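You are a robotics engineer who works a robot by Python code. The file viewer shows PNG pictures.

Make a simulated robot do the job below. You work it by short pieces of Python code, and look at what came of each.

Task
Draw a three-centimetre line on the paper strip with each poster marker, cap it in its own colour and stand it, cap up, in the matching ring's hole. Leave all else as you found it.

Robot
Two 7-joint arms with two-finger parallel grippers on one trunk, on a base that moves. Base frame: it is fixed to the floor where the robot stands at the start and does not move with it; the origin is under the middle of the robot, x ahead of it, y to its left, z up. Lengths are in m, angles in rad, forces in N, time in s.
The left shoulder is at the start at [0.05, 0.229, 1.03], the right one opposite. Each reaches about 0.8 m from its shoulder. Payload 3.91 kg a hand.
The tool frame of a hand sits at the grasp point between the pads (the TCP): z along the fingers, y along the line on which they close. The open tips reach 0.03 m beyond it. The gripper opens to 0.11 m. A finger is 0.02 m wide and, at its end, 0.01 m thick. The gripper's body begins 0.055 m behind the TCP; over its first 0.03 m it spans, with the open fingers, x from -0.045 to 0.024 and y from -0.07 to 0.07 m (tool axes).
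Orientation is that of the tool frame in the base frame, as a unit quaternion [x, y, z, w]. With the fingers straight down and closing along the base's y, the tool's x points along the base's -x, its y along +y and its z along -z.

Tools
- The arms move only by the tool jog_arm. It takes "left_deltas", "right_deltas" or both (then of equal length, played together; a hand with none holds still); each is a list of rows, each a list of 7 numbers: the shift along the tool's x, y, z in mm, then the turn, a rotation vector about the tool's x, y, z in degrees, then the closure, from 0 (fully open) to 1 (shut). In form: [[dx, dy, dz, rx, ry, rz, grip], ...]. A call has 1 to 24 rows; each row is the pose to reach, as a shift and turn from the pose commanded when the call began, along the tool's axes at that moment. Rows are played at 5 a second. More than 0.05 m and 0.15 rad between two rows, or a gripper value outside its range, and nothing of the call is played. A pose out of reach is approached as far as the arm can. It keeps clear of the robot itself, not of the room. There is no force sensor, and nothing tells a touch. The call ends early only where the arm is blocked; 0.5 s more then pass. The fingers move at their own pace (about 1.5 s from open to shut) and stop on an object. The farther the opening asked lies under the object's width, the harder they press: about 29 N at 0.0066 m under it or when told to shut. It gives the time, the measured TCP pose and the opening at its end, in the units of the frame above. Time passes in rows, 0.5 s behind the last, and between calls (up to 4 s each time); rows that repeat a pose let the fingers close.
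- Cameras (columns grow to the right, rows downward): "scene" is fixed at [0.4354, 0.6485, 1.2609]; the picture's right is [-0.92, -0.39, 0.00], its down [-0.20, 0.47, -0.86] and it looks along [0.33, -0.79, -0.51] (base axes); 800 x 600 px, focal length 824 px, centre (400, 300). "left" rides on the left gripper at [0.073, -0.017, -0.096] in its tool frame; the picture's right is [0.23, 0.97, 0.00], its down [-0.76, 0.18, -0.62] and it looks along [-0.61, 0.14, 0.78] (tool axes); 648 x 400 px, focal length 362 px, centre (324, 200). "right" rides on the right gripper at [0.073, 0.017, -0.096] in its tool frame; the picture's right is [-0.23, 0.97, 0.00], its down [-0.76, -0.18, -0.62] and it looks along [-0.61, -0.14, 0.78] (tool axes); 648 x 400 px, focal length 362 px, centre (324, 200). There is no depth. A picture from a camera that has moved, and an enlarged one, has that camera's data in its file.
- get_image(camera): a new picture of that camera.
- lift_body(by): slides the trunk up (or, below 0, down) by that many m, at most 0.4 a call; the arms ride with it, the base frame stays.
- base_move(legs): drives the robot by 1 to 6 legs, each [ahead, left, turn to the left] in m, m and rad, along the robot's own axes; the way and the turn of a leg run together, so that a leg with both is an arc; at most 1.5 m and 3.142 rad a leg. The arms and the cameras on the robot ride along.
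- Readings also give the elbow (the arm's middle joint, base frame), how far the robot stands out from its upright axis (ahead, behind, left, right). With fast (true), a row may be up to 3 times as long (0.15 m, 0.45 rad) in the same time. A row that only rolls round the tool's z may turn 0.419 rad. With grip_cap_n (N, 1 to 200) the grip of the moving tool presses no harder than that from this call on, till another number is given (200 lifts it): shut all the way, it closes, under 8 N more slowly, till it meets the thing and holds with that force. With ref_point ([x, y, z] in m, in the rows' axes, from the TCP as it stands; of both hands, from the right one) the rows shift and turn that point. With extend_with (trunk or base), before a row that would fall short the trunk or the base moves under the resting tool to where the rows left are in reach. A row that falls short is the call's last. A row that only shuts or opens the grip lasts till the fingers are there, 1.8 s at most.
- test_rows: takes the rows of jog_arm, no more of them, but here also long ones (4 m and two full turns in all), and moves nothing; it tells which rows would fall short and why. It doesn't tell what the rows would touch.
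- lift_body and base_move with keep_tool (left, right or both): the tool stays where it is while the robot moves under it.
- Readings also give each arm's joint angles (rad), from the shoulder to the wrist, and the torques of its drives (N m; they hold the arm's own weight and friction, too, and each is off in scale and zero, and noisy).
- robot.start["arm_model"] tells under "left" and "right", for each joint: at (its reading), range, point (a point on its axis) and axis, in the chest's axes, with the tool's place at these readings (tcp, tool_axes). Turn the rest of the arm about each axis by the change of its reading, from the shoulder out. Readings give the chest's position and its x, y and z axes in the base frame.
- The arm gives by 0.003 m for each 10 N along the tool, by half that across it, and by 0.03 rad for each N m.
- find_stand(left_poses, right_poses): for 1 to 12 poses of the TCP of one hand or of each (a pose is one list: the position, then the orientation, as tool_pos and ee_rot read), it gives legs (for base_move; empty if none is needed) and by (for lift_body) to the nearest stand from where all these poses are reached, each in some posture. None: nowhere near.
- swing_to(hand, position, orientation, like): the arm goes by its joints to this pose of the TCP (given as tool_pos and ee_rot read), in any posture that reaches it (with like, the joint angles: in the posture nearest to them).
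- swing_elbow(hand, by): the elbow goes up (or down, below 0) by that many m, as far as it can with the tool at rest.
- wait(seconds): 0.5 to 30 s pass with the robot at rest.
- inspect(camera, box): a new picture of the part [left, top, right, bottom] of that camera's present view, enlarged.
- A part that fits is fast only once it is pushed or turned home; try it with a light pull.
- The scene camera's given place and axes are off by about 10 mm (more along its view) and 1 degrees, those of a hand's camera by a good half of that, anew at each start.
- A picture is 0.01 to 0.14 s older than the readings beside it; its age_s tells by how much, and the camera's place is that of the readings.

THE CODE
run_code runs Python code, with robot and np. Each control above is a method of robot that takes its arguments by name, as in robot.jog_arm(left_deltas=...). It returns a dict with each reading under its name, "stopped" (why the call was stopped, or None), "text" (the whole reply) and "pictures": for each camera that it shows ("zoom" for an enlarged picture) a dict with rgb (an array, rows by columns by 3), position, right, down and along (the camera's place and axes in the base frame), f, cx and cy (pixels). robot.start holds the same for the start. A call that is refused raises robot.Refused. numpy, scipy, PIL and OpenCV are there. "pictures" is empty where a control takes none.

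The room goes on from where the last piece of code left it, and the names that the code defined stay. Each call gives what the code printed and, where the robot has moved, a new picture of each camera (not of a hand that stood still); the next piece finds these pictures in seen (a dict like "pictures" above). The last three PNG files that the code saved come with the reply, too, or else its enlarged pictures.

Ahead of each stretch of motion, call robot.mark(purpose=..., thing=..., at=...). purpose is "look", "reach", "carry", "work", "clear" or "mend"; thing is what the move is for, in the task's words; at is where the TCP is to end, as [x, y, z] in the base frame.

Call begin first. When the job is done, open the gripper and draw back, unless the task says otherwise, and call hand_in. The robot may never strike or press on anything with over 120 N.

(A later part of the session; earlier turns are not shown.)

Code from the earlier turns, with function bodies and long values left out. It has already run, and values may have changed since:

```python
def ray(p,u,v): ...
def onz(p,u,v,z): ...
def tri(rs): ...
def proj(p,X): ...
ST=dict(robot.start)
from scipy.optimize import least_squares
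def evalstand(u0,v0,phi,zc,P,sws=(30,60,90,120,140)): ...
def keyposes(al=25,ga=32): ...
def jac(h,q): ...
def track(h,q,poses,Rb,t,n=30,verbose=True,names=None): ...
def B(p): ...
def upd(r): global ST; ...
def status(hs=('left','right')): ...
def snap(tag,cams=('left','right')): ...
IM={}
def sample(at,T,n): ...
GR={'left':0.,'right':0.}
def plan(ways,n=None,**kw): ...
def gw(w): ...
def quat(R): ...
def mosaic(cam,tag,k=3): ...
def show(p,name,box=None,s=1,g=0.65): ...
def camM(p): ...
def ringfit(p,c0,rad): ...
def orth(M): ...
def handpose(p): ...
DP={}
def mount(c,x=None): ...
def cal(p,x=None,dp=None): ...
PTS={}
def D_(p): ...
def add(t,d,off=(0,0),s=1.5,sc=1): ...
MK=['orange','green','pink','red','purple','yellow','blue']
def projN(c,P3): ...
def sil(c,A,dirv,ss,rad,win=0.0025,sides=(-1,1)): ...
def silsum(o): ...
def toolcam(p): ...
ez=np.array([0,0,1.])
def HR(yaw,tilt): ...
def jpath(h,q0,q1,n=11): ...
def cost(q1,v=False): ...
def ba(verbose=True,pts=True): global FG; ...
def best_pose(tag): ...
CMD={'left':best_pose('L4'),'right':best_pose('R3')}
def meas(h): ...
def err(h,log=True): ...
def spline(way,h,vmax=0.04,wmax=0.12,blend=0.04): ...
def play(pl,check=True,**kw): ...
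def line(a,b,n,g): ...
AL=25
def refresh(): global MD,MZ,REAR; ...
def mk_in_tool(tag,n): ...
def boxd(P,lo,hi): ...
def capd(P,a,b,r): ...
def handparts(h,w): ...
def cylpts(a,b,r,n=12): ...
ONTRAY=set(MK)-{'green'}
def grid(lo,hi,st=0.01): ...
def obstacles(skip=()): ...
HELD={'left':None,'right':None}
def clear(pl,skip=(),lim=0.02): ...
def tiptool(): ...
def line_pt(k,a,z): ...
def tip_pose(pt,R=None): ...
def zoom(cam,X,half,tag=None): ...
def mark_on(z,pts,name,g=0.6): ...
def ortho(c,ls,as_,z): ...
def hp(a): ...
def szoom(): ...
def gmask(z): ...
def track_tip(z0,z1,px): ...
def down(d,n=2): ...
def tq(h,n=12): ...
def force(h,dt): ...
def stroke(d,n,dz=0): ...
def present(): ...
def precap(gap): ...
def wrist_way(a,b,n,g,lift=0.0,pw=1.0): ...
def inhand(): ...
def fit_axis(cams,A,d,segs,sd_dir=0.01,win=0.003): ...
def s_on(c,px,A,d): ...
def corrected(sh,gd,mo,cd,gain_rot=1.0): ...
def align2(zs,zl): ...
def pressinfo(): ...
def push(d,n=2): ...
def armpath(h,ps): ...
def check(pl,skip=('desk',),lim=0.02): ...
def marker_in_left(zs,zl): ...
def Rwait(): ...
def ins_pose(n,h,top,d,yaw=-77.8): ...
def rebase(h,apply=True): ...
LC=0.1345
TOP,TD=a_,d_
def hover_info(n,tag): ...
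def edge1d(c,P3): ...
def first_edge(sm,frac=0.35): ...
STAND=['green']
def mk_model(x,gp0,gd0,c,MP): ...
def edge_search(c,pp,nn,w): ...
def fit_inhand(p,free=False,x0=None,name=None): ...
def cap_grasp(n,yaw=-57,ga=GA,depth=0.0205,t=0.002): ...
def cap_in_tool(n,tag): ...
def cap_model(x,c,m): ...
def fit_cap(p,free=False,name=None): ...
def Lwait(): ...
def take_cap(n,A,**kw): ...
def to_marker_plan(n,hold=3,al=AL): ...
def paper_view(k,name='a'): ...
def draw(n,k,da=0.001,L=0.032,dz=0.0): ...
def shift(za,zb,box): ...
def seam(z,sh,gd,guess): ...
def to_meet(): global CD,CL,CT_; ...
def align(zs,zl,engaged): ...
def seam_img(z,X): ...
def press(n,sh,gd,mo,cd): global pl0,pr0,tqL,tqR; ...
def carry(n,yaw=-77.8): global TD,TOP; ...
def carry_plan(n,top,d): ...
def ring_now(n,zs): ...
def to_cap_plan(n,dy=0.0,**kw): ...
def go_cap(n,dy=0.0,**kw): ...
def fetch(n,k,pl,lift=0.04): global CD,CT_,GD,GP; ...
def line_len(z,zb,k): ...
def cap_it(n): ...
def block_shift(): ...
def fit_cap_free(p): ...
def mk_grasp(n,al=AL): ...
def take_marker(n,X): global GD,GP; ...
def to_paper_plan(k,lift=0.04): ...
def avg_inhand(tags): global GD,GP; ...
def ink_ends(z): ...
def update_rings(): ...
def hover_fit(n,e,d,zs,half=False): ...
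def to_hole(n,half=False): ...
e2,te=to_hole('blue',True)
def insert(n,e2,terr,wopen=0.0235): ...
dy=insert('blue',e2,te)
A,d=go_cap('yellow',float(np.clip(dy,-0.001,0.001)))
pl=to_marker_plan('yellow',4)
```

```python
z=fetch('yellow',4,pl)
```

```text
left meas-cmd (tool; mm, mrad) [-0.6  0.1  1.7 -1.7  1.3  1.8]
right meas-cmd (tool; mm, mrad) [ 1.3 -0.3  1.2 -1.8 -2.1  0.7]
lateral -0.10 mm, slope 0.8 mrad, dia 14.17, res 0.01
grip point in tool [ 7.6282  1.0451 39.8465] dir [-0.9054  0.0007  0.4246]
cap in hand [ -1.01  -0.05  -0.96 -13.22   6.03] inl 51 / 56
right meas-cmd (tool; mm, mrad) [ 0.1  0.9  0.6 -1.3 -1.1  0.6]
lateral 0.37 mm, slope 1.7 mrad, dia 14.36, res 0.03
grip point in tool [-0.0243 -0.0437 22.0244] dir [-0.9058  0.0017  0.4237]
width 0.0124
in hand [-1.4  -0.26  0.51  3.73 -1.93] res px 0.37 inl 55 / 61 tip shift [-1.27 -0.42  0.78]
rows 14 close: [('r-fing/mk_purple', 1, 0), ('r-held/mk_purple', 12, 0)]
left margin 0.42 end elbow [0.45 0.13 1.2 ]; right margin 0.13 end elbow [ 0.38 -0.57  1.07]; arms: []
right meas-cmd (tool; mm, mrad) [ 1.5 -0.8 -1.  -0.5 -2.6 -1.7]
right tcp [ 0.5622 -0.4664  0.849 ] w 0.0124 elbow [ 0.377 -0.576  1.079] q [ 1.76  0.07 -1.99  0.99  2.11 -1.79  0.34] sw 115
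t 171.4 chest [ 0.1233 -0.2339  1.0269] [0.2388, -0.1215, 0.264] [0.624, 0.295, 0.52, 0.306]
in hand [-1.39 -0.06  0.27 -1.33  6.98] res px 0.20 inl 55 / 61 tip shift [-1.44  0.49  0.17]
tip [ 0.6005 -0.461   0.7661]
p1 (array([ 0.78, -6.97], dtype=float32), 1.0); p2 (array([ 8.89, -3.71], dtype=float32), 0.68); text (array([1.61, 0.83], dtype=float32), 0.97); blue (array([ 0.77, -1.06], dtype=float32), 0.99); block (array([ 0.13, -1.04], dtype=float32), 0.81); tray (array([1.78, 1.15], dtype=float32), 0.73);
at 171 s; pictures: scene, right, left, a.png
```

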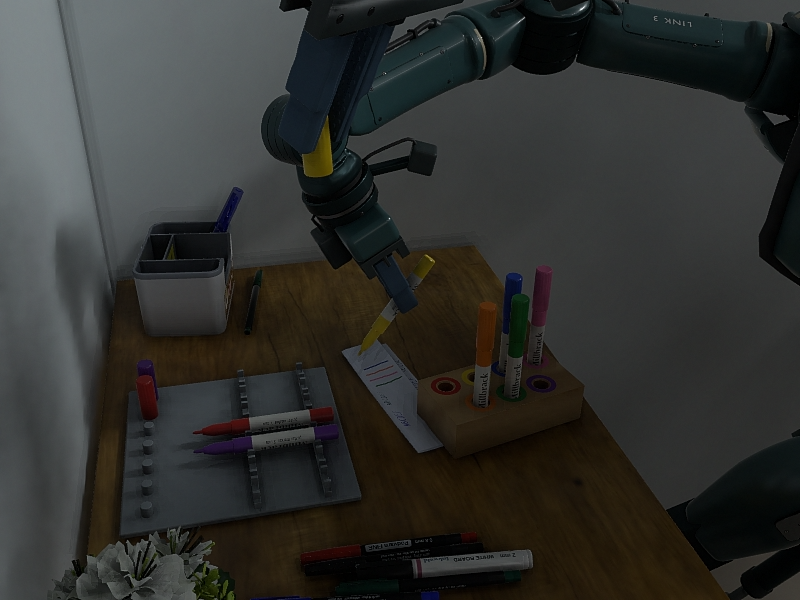

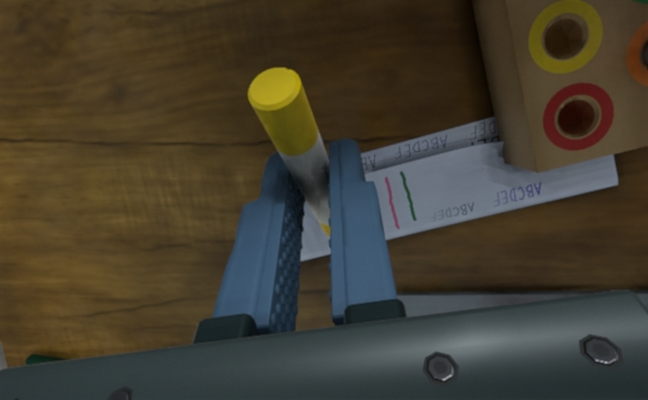

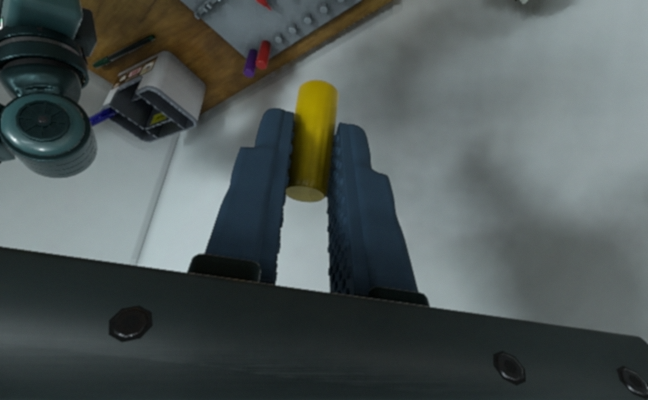

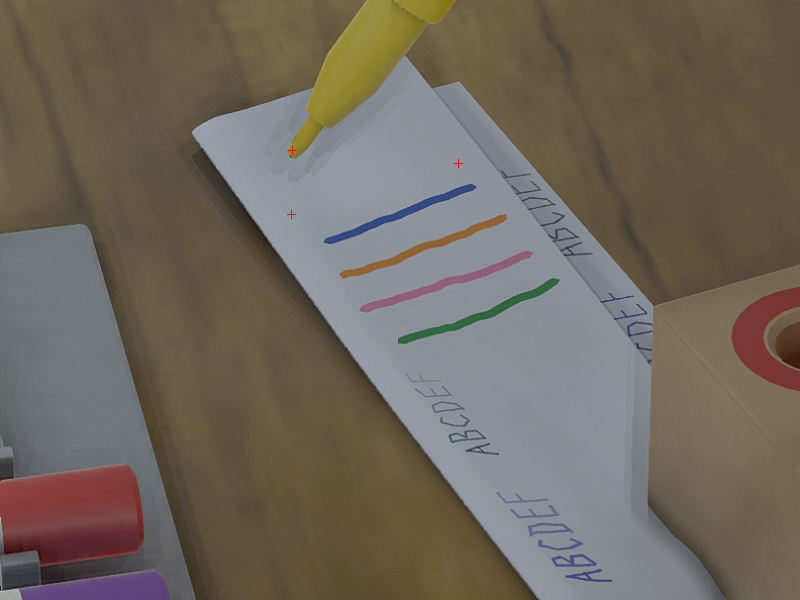

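```python
avg_inhand(['h_yellow','hh_yellow'])
z=draw('yellow',4,0.0,0.0325);show(z,'a');print();ink_ends(z)
mosaic('right','d_yellow');avg_inhand(['d_yellow','hh_yellow'])
```

```text
in hand [-1.4  -0.26  0.51  3.73 -1.93] res px 0.37 inl 55 / 61 tip shift [-1.27 -0.42  0.78]
in hand [-1.39 -0.06  0.27 -1.33  6.98] res px 0.20 inl 55 / 61 tip shift [-1.44  0.49  0.17]
rows 17 close: []
right meas-cmd (tool; mm, mrad) [ 0.8  0.2  0.8 -1.3 -2.5 -0.6]
p1 [-1.73 -7.87]; p2 [nan nan]; text [0.63 1.25]; blue [ 0.38 -0.78]; block [-1.54 -0.94]; tray [1.71 1.13]; 
0 length 30.5 mm rise 3.5 width px 7.0 from fold 6.8
1 length 32.9 mm rise 1.9 width px 7.5 from fold 4.9
2 length 32.0 mm rise 3.4 width px 7.0 from fold 5.9
3 length 29.3 mm rise 3.8 width px 7.0 from fold 7.6
4 length 32.3 mm rise 2.5 width px 6.7 from fold 8.2
in hand [-1.36 -0.17  0.37  0.85  4.67] res px 0.24 inl 54 / 61 tip shift [-1.33  0.2   0.43]
in hand [-1.39 -0.06  0.27 -1.33  6.98] res px 0.20 inl 55 / 61 tip shift [-1.44  0.49  0.17]
at 175 s; pictures: scene, right, a.png
```

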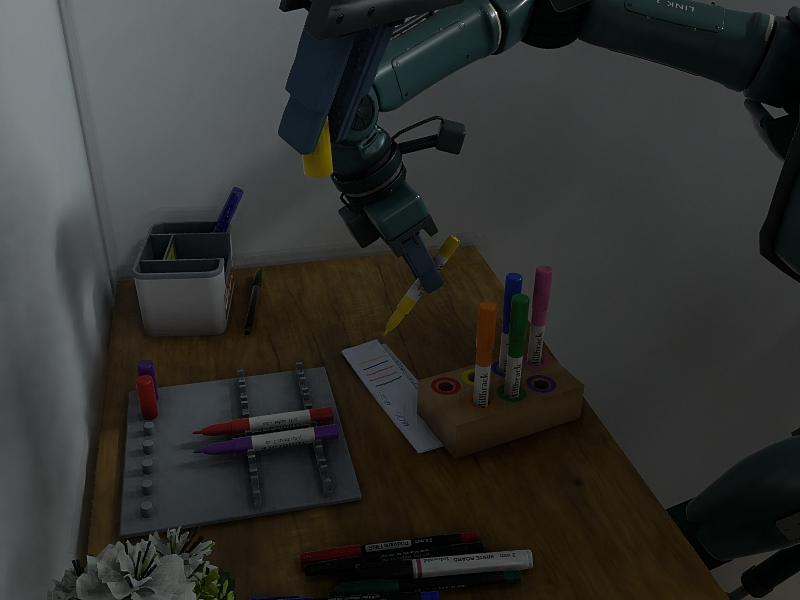

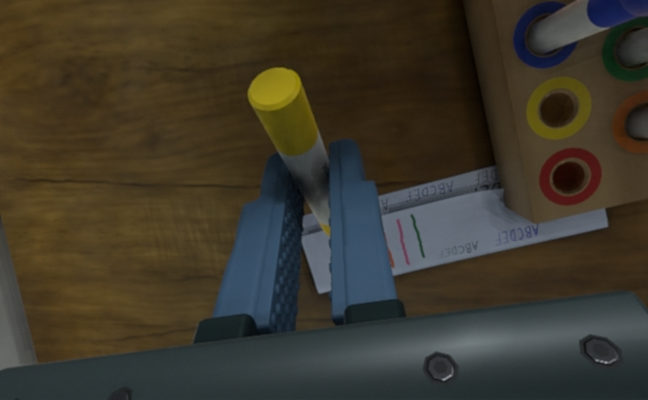

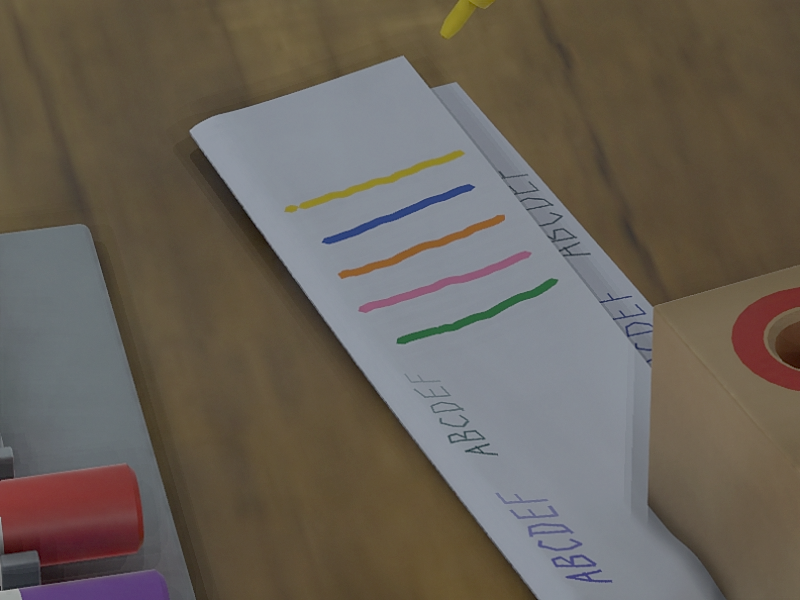

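```python
zz=dict(robot.inspect(camera='scene',box=[350.,345.,400.,382.])['pictures']['zoom']);show(zz,'a',g=0.55)
```

```text
at 175 s; pictures: a.png
```

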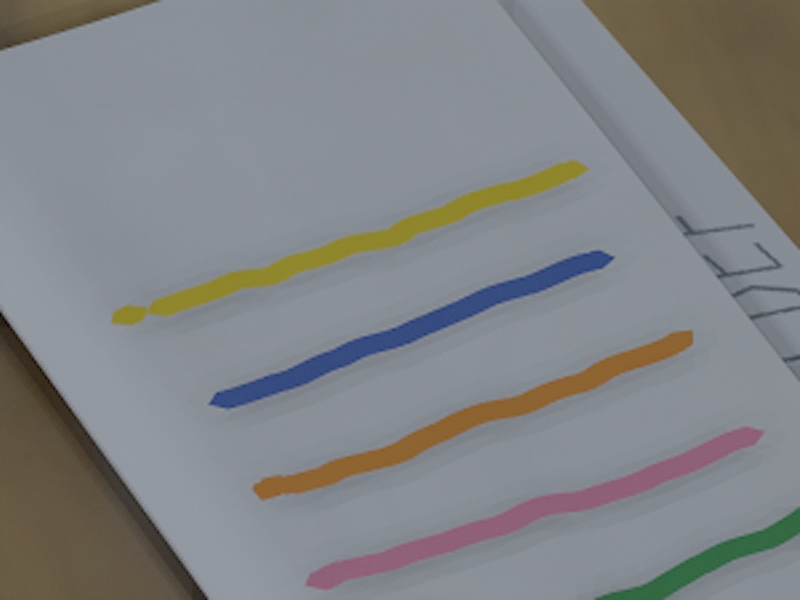

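```python
cap_it('yellow')
```

```text
rows 23 close: [('r-held/other', 12, 22), ('l-held/other', 11, 22)]
left margin 0.38 end elbow [0.46 0.05 1.24]; right margin 0.26 end elbow [ 0.33 -0.52  0.84]; arms: []
left meas-cmd (tool; mm, mrad) [ 1.1 -0.2  0.8  1.8 -1.4  3.3]
right meas-cmd (tool; mm, mrad) [ 0.4  1.  -0.6 -4.1 -5.2 -3.7]
right tcp [ 0.6798 -0.2886  0.9948] w 0.0124 elbow [ 0.327 -0.52   0.837] q [ 0.84 -0.06 -0.63  1.16  2.33 -0.8  -1.55] sw 25
t 180.1 chest [ 0.124  -0.2348  1.0298] [0.2388, -0.1216, 0.264] [0.595, 0.295, 0.456, 0.295]
kin offset [-1.2422 -0.2196 -6.3145]
  fit n 67 x [-1.3 -0.8  1.5 -2.1] dr -0.23 res 0.03
  fit n 28 x [0.2 1.1 0.4 0.7] dr 0.03 res 0.08
marker dir [-0.0043 -0.0028  1.    ] cap dir [ 0.0098  0.0002 -1.    ] offset [-0.29 -2.23 -0.01] travel 41.6
R moved [ 0.2086 -0.7856 -3.2388] L moved [  0.3271  -1.1092 -45.8649] force L [-0.4  2.4 11.7] R [ 3.5 -0.6 -9. ] 0.0147 0.0124
R moved [ 0.5387 -0.0798  2.2652] L moved [  0.2736  -2.5352 -39.9139] force L [-2.1  5.  -2.9] R [ 1.3 -1.8  2.5] 0.0147 0.0124
at 184 s; pictures: scene, right, left, a.png, seam.png
```

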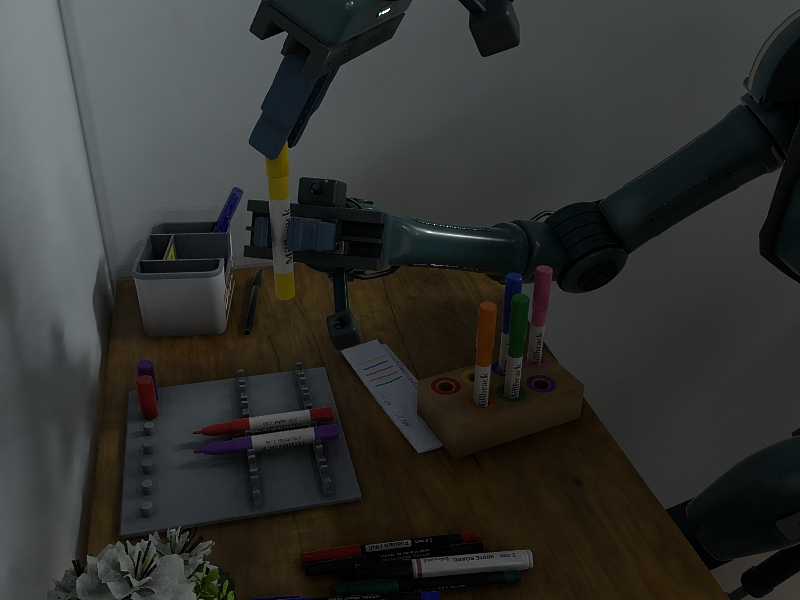

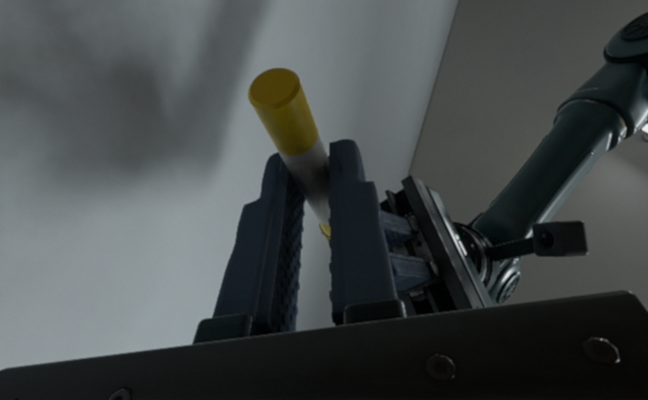

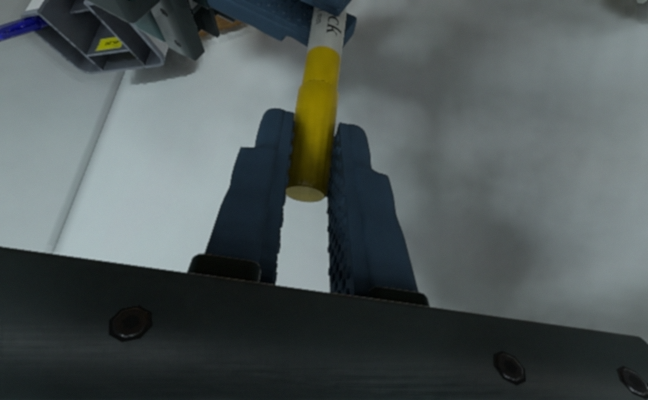

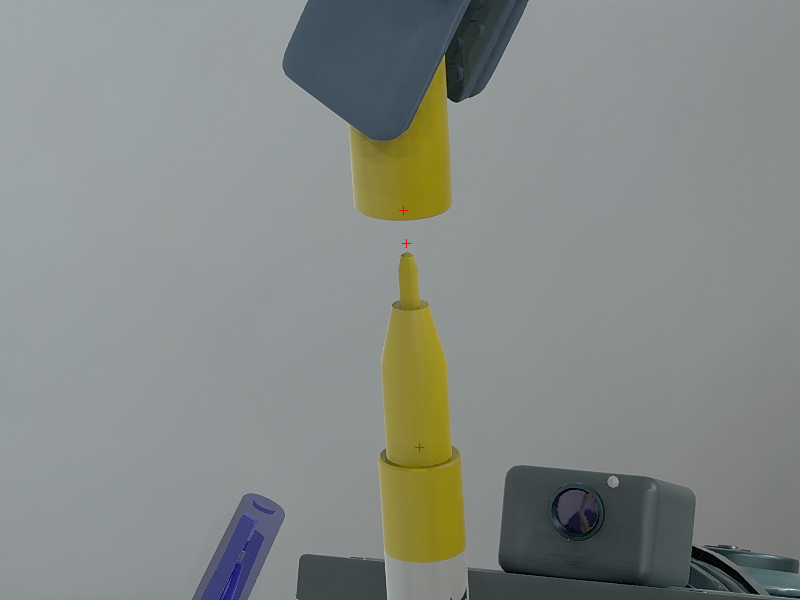

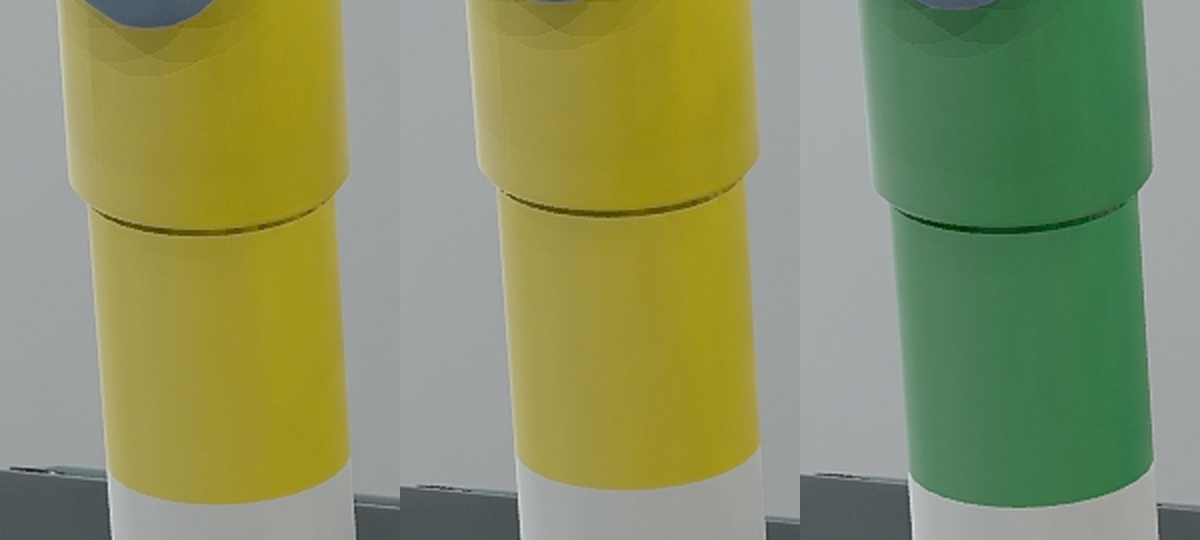

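```python
e2,te=to_hole('yellow',True)
```

```text
rings 5 shift [0.04 0.05 0.  ] turn 0.5 mrad
  fit n 84 x [0.2 0.5 0.  3.2] dr -0.22 res 0.13
top [-6.8832 -0.2521 10.5058] [0.4965 0.006  0.868 ]
rows 19 close: [('r-fing/other', 2, 0), ('l-held/other', -5, 0), ('l-held/st_blue', 19, 18), ('l-held/block', 6, 18), ('l-fing/st_blue', 13, 18)]
left margin 0.38 end elbow [0.5  0.02 1.21]; right margin 0.36 end elbow [ 0.36 -0.59  1.13]; arms: []
left meas-cmd (tool; mm, mrad) [ 0.6 -0.9  0.7 -6.3  3.5 -1.3]
right meas-cmd (tool; mm, mrad) [ 2.4  0.3  0.8 -4.7 -5.3 -1. ]
left tcp [ 0.4984 -0.3545  0.9334] w 0.0147 elbow [0.495 0.019 1.209] q [ 2.31  0.51 -2.1   2.13  1.81 -0.69  0.51] sw 125
t 188.2 chest [ 0.1227 -0.2343  1.0286] [0.2388, -0.1216, 0.264] [0.677, 0.295, 0.433, 0.333]
rear - ring [-0.2839  0.6456  4.0975] dir [ 0.0039  0.0045 -1.    ]
lateral 0.74 mm slope 6.7 mrad, end lower by -0.60 mm; fix [ 0.4479 -0.8184  0.1511] => rear - ring [ 0.164  -0.1728  4.2485]
at 188 s; pictures: scene, right, left, a.png
```

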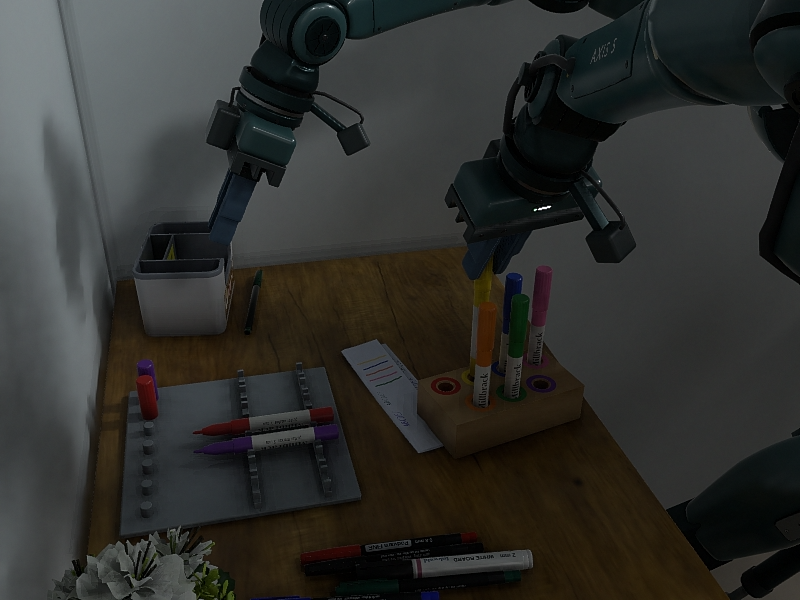

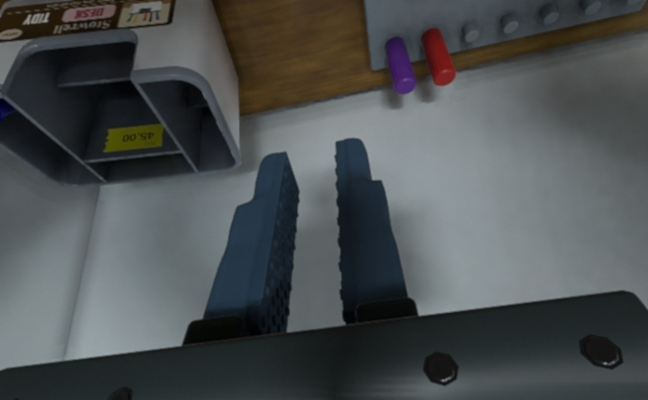

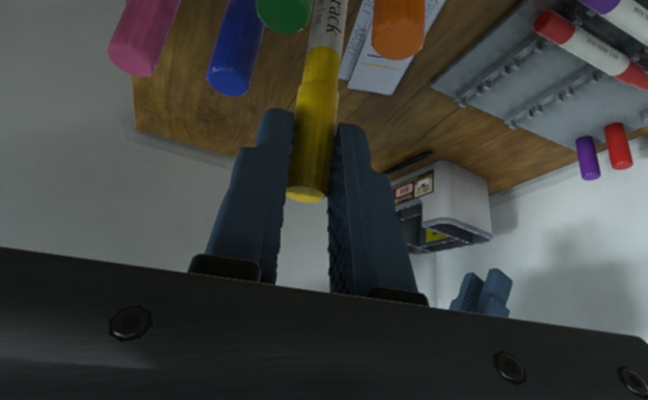

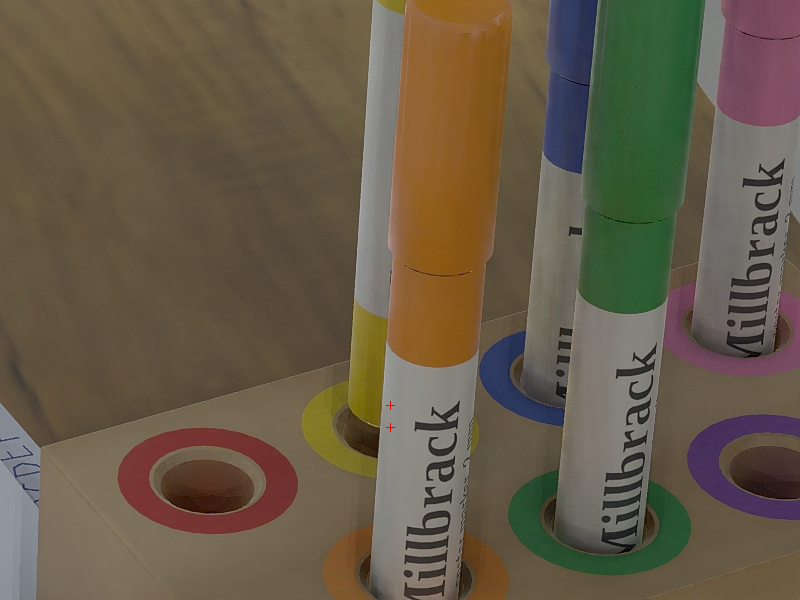

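```python
dy=insert('yellow',e2,te)
A,d=go_cap('red',float(np.clip(dy,-0.001,0.001)));assert abs(A[1])<0.003
take_cap('red',A);status(('left',))
pl=to_marker_plan('red',4);o,m=check(pl,lim=0.03)
```

```text
rows 8 close: [('l-fing/st_blue', 5, 7), ('l-fing/st_green', 5, 7), ('l-fing/st_orange', 5, 7)]
rear - ring [ -0.5696   0.9666 -32.3703] force [ 1.2 -0.3  7.5]
released cap off centre 0.0 mm
rows 15 close: [('l-fing/st_green', 6, 0), ('l-fing/st_orange', 7, 0), ('l-fing/st_blue', 3, 0), ('l-fing/st_yellow', 4, 0), ('l-fing/cap_red', 16, 14)]
left margin 0.36 end elbow [ 0.55 -0.09  1.06]; right margin 0.48 end elbow [ 0.35 -0.59  1.13]; arms: []
left meas-cmd (tool; mm, mrad) [-0.1 -0.9  0.7 -2.   2.5  5. ]
cap top in tool [-8.5  0.3 45.6] lateral 0.49 inl 41 / 52
left meas-cmd (tool; mm, mrad) [-0.   0.8  0.6 -4.4  1.7 -1.5]
width 0.0149
left tcp [ 0.8081 -0.4058  0.8024] w 0.0149 elbow [ 0.548 -0.119  1.033] q [ 1.61  0.14 -2.02  0.7   2.03 -0.81 -0.18] sw 115
t 195.5 chest [ 0.123  -0.2348  1.0316] [0.2388, -0.1216, 0.264] [0.731, 0.295, 0.327, 0.333]
rows 20 close: [('l-body/wall', 20, 1), ('l-fing/cap_purple', 5, 0), ('l-held/cap_purple', 11, 0), ('l-body/other', 21, 5), ('r-body/other', 21, 5), ('r-cam/st_orange', 25, 18), ('r-fing/mk_red', 5, 19), ('r-fing/mk_purple', 6, 19)]
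left margin 0.44 end elbow [0.45 0.13 1.2 ]; right margin 0.30 end elbow [ 0.39 -0.53  1.11]; arms: []
at 196 s; pictures: scene, left, blk.png
```

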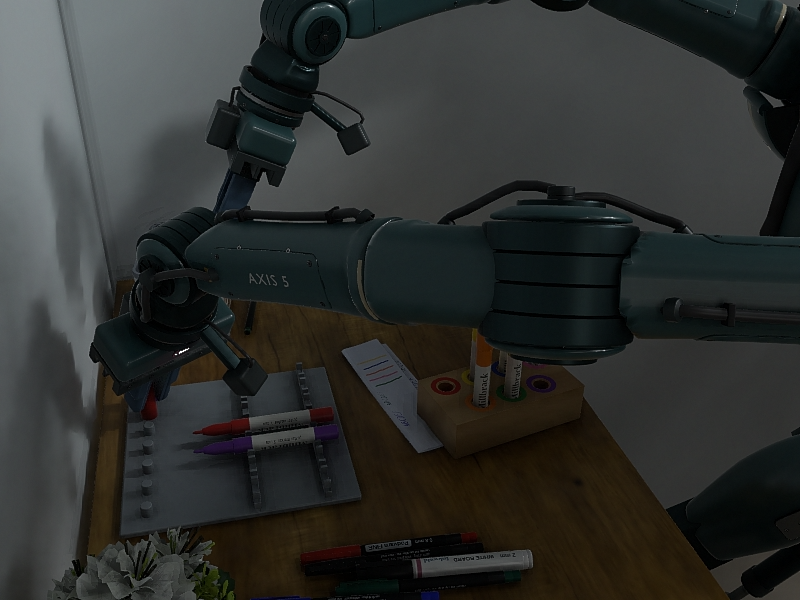

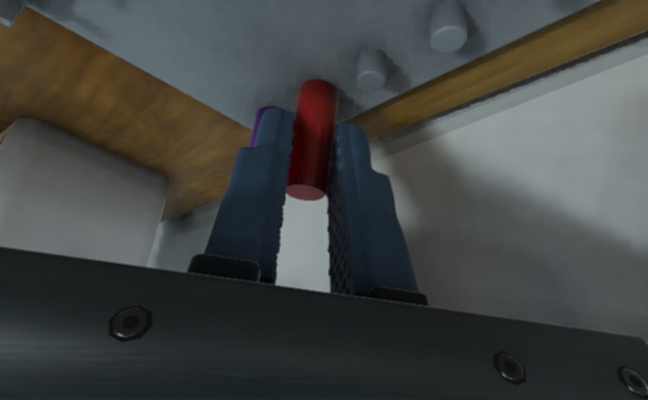

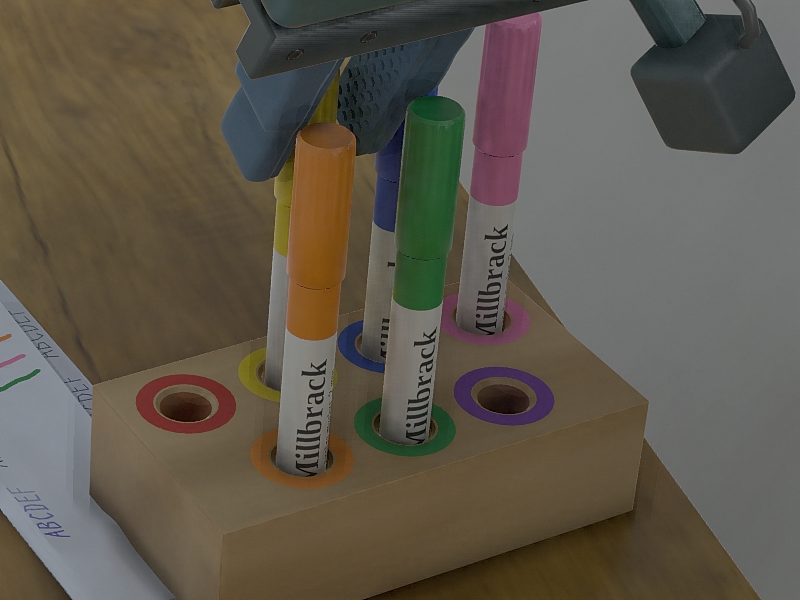

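```python
def to_marker_plan(n,hold=3,al=AL):
    pm,Rm_=mk_grasp(n,al);pl_,Rl_=CMD['left'];pr,Rr=CMD['right'];g=gw(0.017)
    return plan({'left':[(pl_+[0,0,0.04],Rl_,1.,2.5),(pl_+B([-0.03,0.09,0.14]),Rl_,1.),(*Lwait(),1.),(Lwait()[0]+[0,0,1e-4],Lwait()[1],1.,hold*400)],
             'right':[(pr-[0,0,1e-4],Rr,g,hold*400),(pm+B([0.005,0,0.075]),Rm_,g),(pm+[0,0,0.021],Rm_,g,2.5)]})
pl=to_marker_plan('red',4);o,m=check(pl,lim=0.04)
assert all(v[0]>0.02 for k,v in o.items() if k[2] in('other','plant')) 
z=fetch('red',5,pl)
```

```text
rows 19 close: [('l-fing/wall', 39, 0), ('l-body/wall', 20, 1), ('l-fing/cap_purple', 5, 0), ('l-held/cap_purple', 11, 0), ('r-cam/st_orange', 25, 18), ('r-cam/st_yellow', 33, 18), ('r-fing/mk_red', 5, 18), ('r-fing/mk_purple', 6, 18)]
left margin 0.44 end elbow [0.45 0.13 1.2 ]; right margin 0.30 end elbow [ 0.39 -0.53  1.11]; arms: []
left meas-cmd (tool; mm, mrad) [-0.1  0.7  0.3 -2.2  1.   2.1]
right meas-cmd (tool; mm, mrad) [ 0.7  0.7  0.1 -5.5 -6.7 -0.4]
lateral 0.15 mm, slope 1.6 mrad, dia 14.21, res 0.01
grip point in tool [ 8.4959  0.0934 40.8656] dir [-0.9034 -0.001   0.4287]
cap in hand [ -0.77  -0.05  -0.44 -11.27   2.92] inl 51 / 56
right meas-cmd (tool; mm, mrad) [ 0.9  0.4  0.3 -4.6 -6.9 -1.2]
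lateral 0.06 mm, slope 0.6 mrad, dia 14.19, res 0.02
grip point in tool [-1.1586  0.4267 21.8001] dir [-0.9034 -0.0024  0.4289]
width 0.0124
in hand [-1.66 -0.17  0.77  4.66 -0.97] res px 0.24 inl 59 / 61 tip shift [-1.5  -0.24  1.1 ]
rows 14 close: [('r-fing/mk_purple', 3, 0), ('r-held/mk_purple', 14, 0)]
left margin 0.41 end elbow [0.44 0.13 1.21]; right margin 0.16 end elbow [ 0.38 -0.57  1.08]; arms: []
right meas-cmd (tool; mm, mrad) [ 0.4  0.2  0.1  2.4 -3.3 -1.9]
right tcp [ 0.5646 -0.4759  0.8481] w 0.0124 elbow [ 0.376 -0.574  1.086] q [ 1.78  0.06 -2.07  0.97  2.16 -1.76  0.3 ] sw 120
t 204.7 chest [ 0.1238 -0.2335  1.0307] [0.2389, -0.1215, 0.264] [0.63, 0.295, 0.522, 0.304]
in hand [-1.88 -0.02  0.83 -2.59 10.36] res px 0.26 inl 56 / 61 tip shift [-1.97  0.81  0.64]
tip [ 0.6034 -0.4699  0.7644]
p1 (array([ -0.59, -10.22], dtype=float32), 0.99); p2 (array([10.92, -3.62], dtype=float32), 0.58); text (array([1.27, 0.85], dtype=float32), 0.98); blue (array([ 0.67, -0.8 ], dtype=float32), 0.99); block (array([-0.84, -0.83], dtype=float32), 0.83); tray (array([1.71, 1.12], dtype=float32), 0.72);
at 205 s; pictures: scene, right, left, a.png
```

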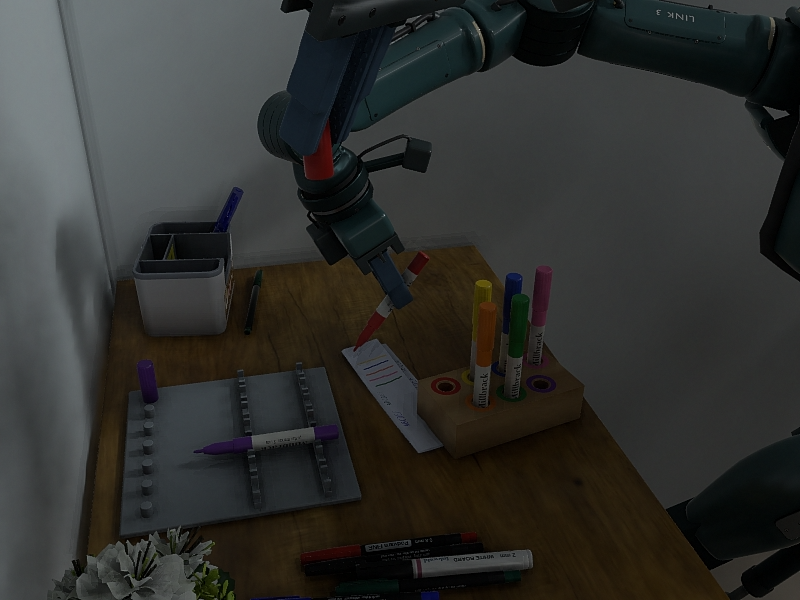

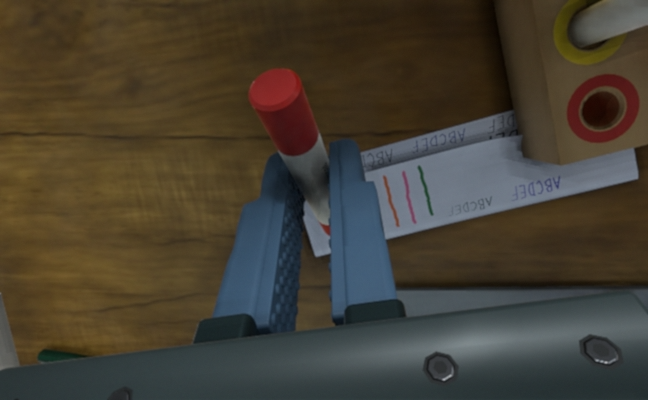

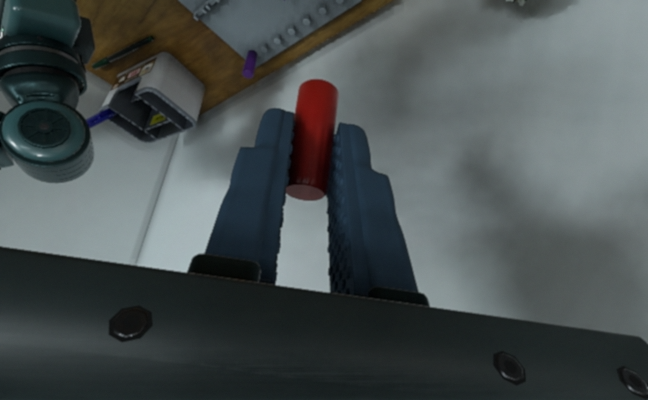

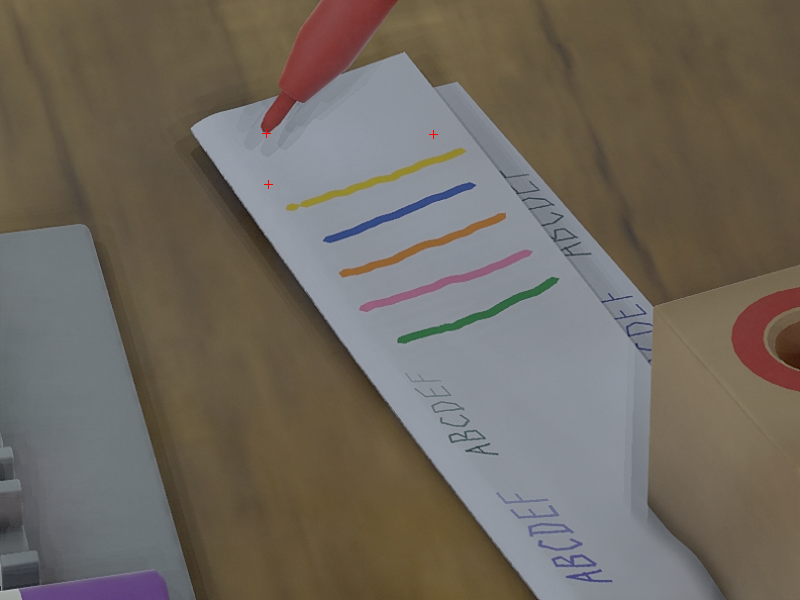

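```python
avg_inhand(['h_red','hh_red'])
z=draw('red',5,0.0,0.032,-0.0002);print();ink_ends(z)
mosaic('right','d_red');avg_inhand(['d_red','hh_red'])
zz=dict(robot.inspect(camera='scene',box=[338.,335.,412.,391.])['pictures']['zoom']);show(zz,'a',g=0.55)
```

```text
in hand [-1.66 -0.17  0.77  4.66 -0.97] res px 0.24 inl 59 / 61 tip shift [-1.5  -0.24  1.1 ]
in hand [-1.88 -0.02  0.83 -2.59 10.36] res px 0.26 inl 56 / 61 tip shift [-1.97  0.81  0.64]
rows 17 close: []
right meas-cmd (tool; mm, mrad) [ 1.3  0.7 -0.3 -1.3  0.5 -3.3]
p1 [nan nan]; p2 [nan nan]; text [ 3.51 -0.9 ]; blue [ 1.75 -1.1 ]; block [ 1.74 -0.88]; tray [1.72 1.14]; 
0 length 30.8 mm rise 4.1 width px 7.3 from fold 8.0
1 length 33.1 mm rise 2.3 width px 7.6 from fold 6.2
2 length 32.1 mm rise 3.8 width px 7.2 from fold 7.6
3 length 29.5 mm rise 4.1 width px 7.2 from fold 9.5
4 length 34.4 mm rise 2.7 width px 6.7 from fold 7.7
5 length 33.1 mm rise 3.7 width px 6.2 from fold 7.4
6 length 15.4 mm rise 2.4 width px 11.6 from fold 27.9
in hand [-1.9  -0.07  0.85 -3.18  9.46] res px 0.28 inl 52 / 61 tip shift [-2.01  0.68  0.62]
in hand [-1.88 -0.02  0.83 -2.59 10.36] res px 0.26 inl 56 / 61 tip shift [-1.97  0.81  0.64]
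at 209 s; pictures: scene, right, a.png
```

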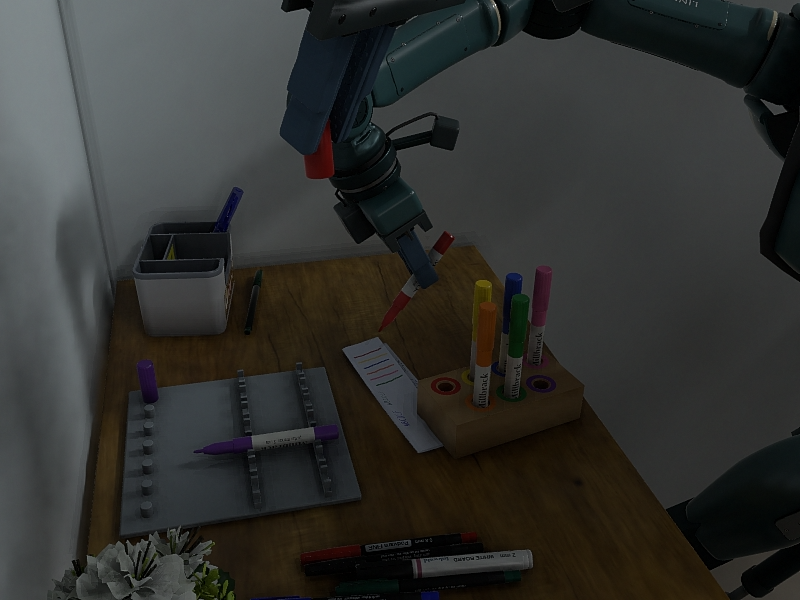

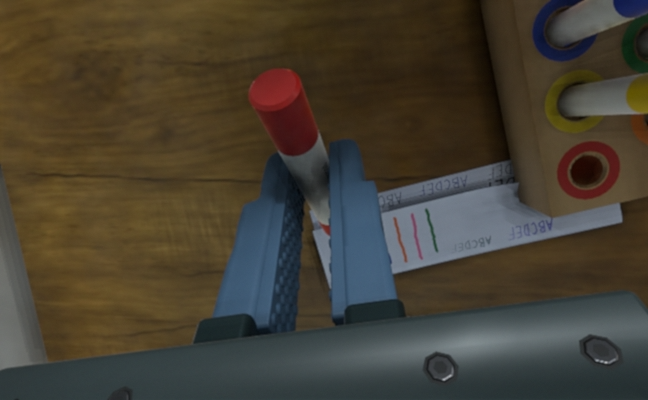

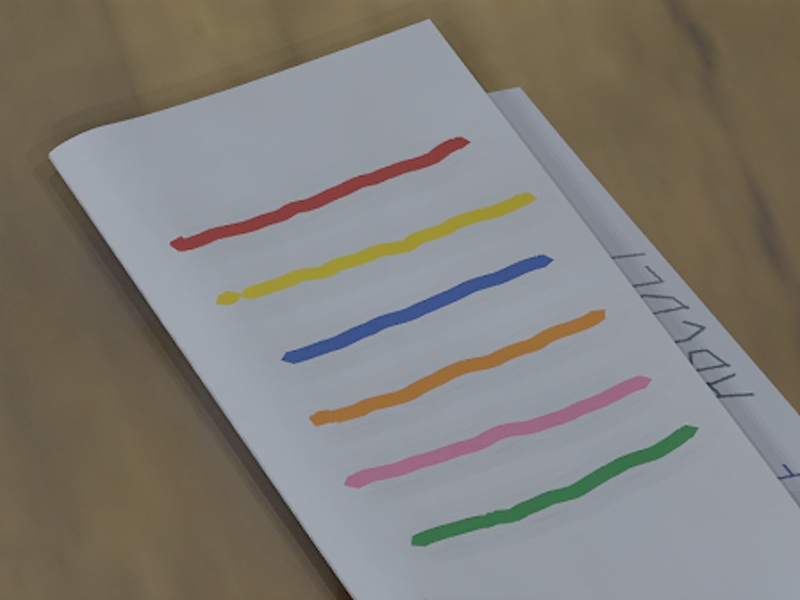

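```python
cap_it('red')
sv=(dict(CMD),dict(HELD),dict(GR),list(STAND),set(ONTRAY))
STAND.append('red');CMD['left']=Lwait();CMD['right']=Rwait();HELD['right']=None;GR['right']=gw(0.017)
pm,Rm_=mk_grasp('purple')
clear(plan({'right':[(pm+B([0.01,0,0.075]),Rm_,gw(.017)),(pm+[0,0,0.021],Rm_,gw(.017),2.5),(pm,Rm_,gw(.017),3)]}),('desk',),0.03)
CMD['right']=(pm,Rm_);GR['right']=1.;HELD['right']=sv[1]['right'];ONTRAY.discard('purple')
clear(to_paper_plan(6),('desk',),0.03)
CMD['right']=tip_pose(line_pt(6,0.037,0.781));clear(plan({'right':wrist_way(CMD['right'],present(),8,1.,0.06,0.6)}),('desk',),0.03)
CMD.update(sv[0]);HELD.update(sv[1]);GR.update(sv[2]);STAND[:]=sv[3];ONTRAY=sv[4]
```

```text
rows 23 close: [('r-held/other', 13, 22), ('l-held/other', 12, 22)]
left margin 0.38 end elbow [0.46 0.05 1.24]; right margin 0.29 end elbow [ 0.33 -0.53  0.84]; arms: []
left meas-cmd (tool; mm, mrad) [ 0.3 -1.3  0.  -1.8  3.8  5.2]
right meas-cmd (tool; mm, mrad) [ 0.7  0.7 -0.2 -0.1 -4.2 -6. ]
right tcp [ 0.6801 -0.2885  0.9932] w 0.0124 elbow [ 0.328 -0.529  0.838] q [ 0.85 -0.04 -0.67  1.17  2.37 -0.78 -1.57] sw 27
t 213.6 chest [ 0.1225 -0.236   1.0301] [0.2388, -0.1216, 0.264] [0.595, 0.295, 0.455, 0.295]
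kin offset [-0.4846  0.9483 -7.3919]
  fit n 68 x [-2.2 -0.6  8.8 -4.8] dr -0.16 res 0.04
  fit n 28 x [0.1 0.5 0.6 1.2] dr 0.08 res 0.06
marker dir [-0.0024  0.0021  1.    ] cap dir [ 0.0039  0.0051 -1.    ] offset [-0.52 -1.23  0.  ] travel 42.7
R moved [ 0.2104 -1.457  -4.3007] L moved [  0.4627  -0.5019 -47.9408] force L [-1.8  4.  13.2] R [ 1.4  0.4 -8.7] 0.0147 0.0124
R moved [-0.7666 -0.5673  2.1674] L moved [  0.8444  -0.0915 -42.3536] force L [-0.3  1.1 -1.5] R [-1.9 -0.5  1.5] 0.0147 0.0124
rows 11 close: [('r-cam/st_red', 16, 9), ('r-cam/st_orange', 22, 9), ('r-fing/mk_purple', 1, 10)]
rows 14 close: [('r-cam/st_orange', 22, 1), ('r-cam/st_red', 10, 2)]
rows 23 close: []
at 217 s; pictures: scene, right, left, a.png, seam.png
```

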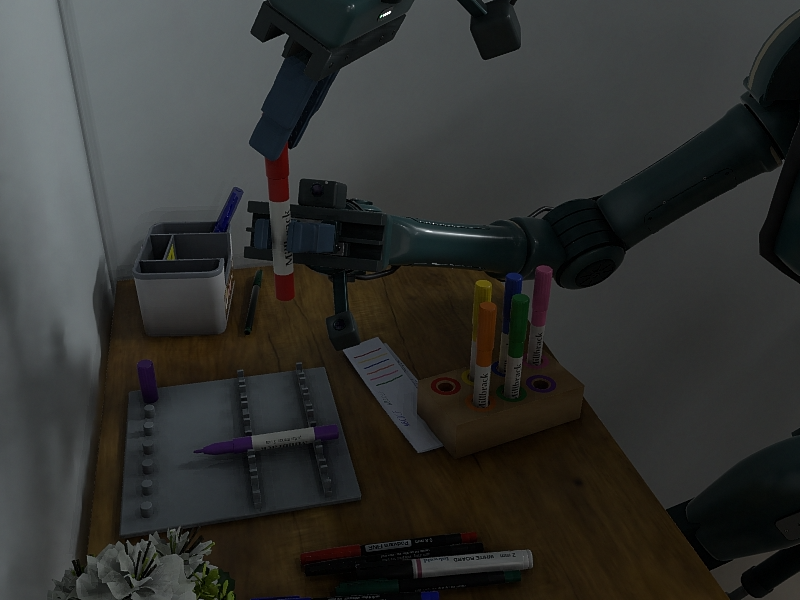

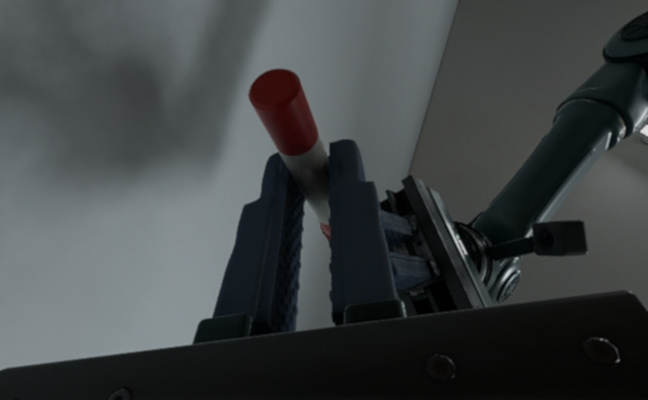

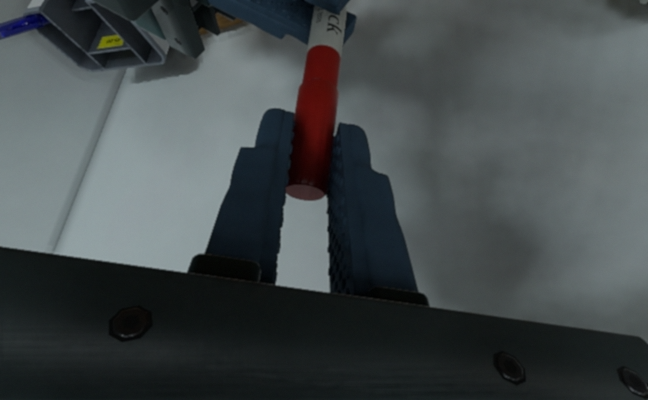

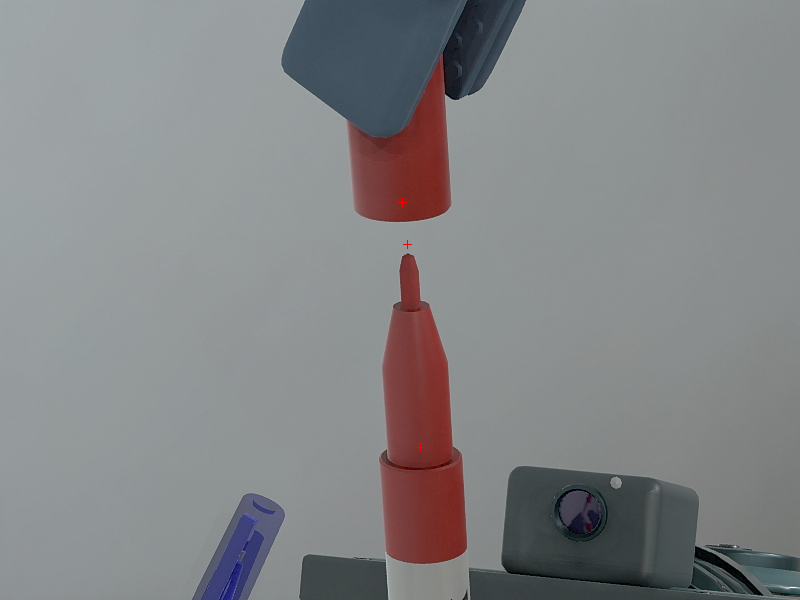

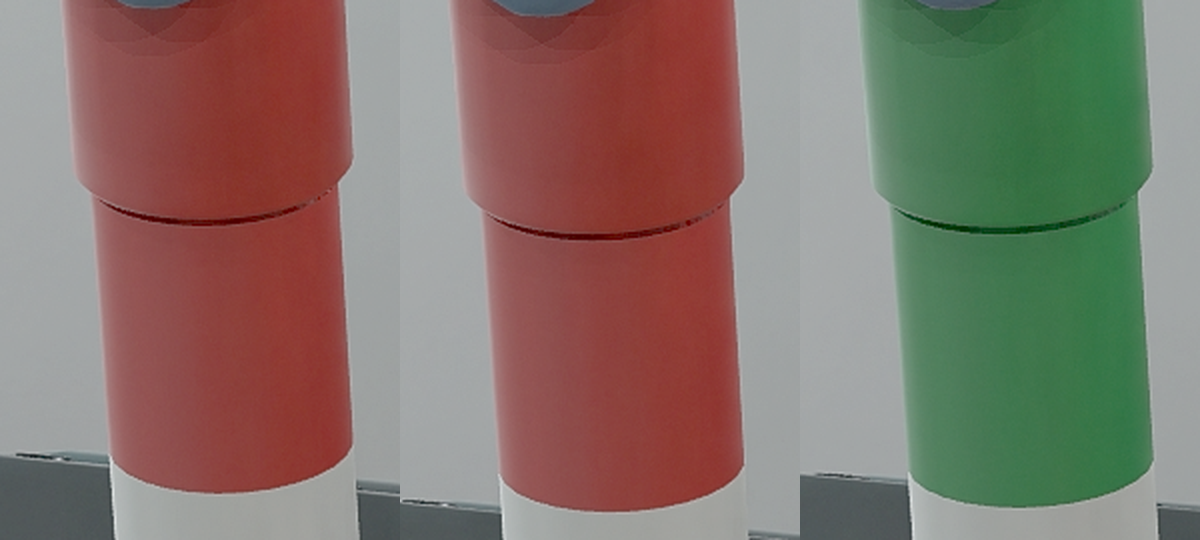

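```python
x,e_=tri([ray(cal(IM['L6'],dp=DP['L6']),323,183),ray(cal(IM['0_s']),406,287)]);p0,R=best_pose('R4');print('housing centre in tool',R.T@(x-p0),e_,'size',98/IM['L6']['f']*np.linalg.norm(x-cal(IM['L6'])['position']))
def Rwait(): return B([0.72,-0.51,0.935]),HR(0,25)
e2,te=to_hole('red')
```

```text
housing centre in tool [ 0.0811  0.0192 -0.1123] [0.0006828573012733762, 0.0006828573012732373] size 0.04065374108580531
rings 5 shift [0.07 0.07 0.  ] turn 0.9 mrad
  fit n 84 x [0.2 0.9 1.8 0.7] dr -0.32 res 0.13
top [-6.2629 -0.1892 10.8057] [0.496  0.0012 0.8683]
rows 19 close: [('r-fing/other', 2, 0), ('l-held/other', -5, 0), ('l-held/st_yellow', 19, 18), ('l-held/block', 6, 18), ('l-fing/st_yellow', 13, 18)]
left margin 0.41 end elbow [0.5  0.03 1.19]; right margin 0.37 end elbow [ 0.35 -0.59  1.15]; arms: [(('right', 'rwall'), 33, 8)]
left meas-cmd (tool; mm, mrad) [-0.5 -0.2  0.4 -3.   2.   0.6]
right meas-cmd (tool; mm, mrad) [ 1.8  1.2 -0.3 -0.9 -4.7 -4.3]
left tcp [ 0.5325 -0.3471  0.9353] w 0.0147 elbow [0.503 0.028 1.196] q [ 2.26  0.56 -2.1   2.06  1.85 -0.73  0.36] sw 121
t 221.5 chest [ 0.1229 -0.2347  1.0302] [0.2388, -0.1215, 0.264] [0.68, 0.295, 0.448, 0.328]
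rear - ring [ 0.3079 -0.3116  4.859 ] dir [ 0.0024  0.0026 -1.    ]
lateral 1.07 mm slope 2.5 mrad, end lower by 0.30 mm; fix [ 0.8352 -0.6687 -0.4912] => rear - ring [ 1.1431 -0.9803  4.3678]
at 222 s; pictures: scene, right, left, a.png
```

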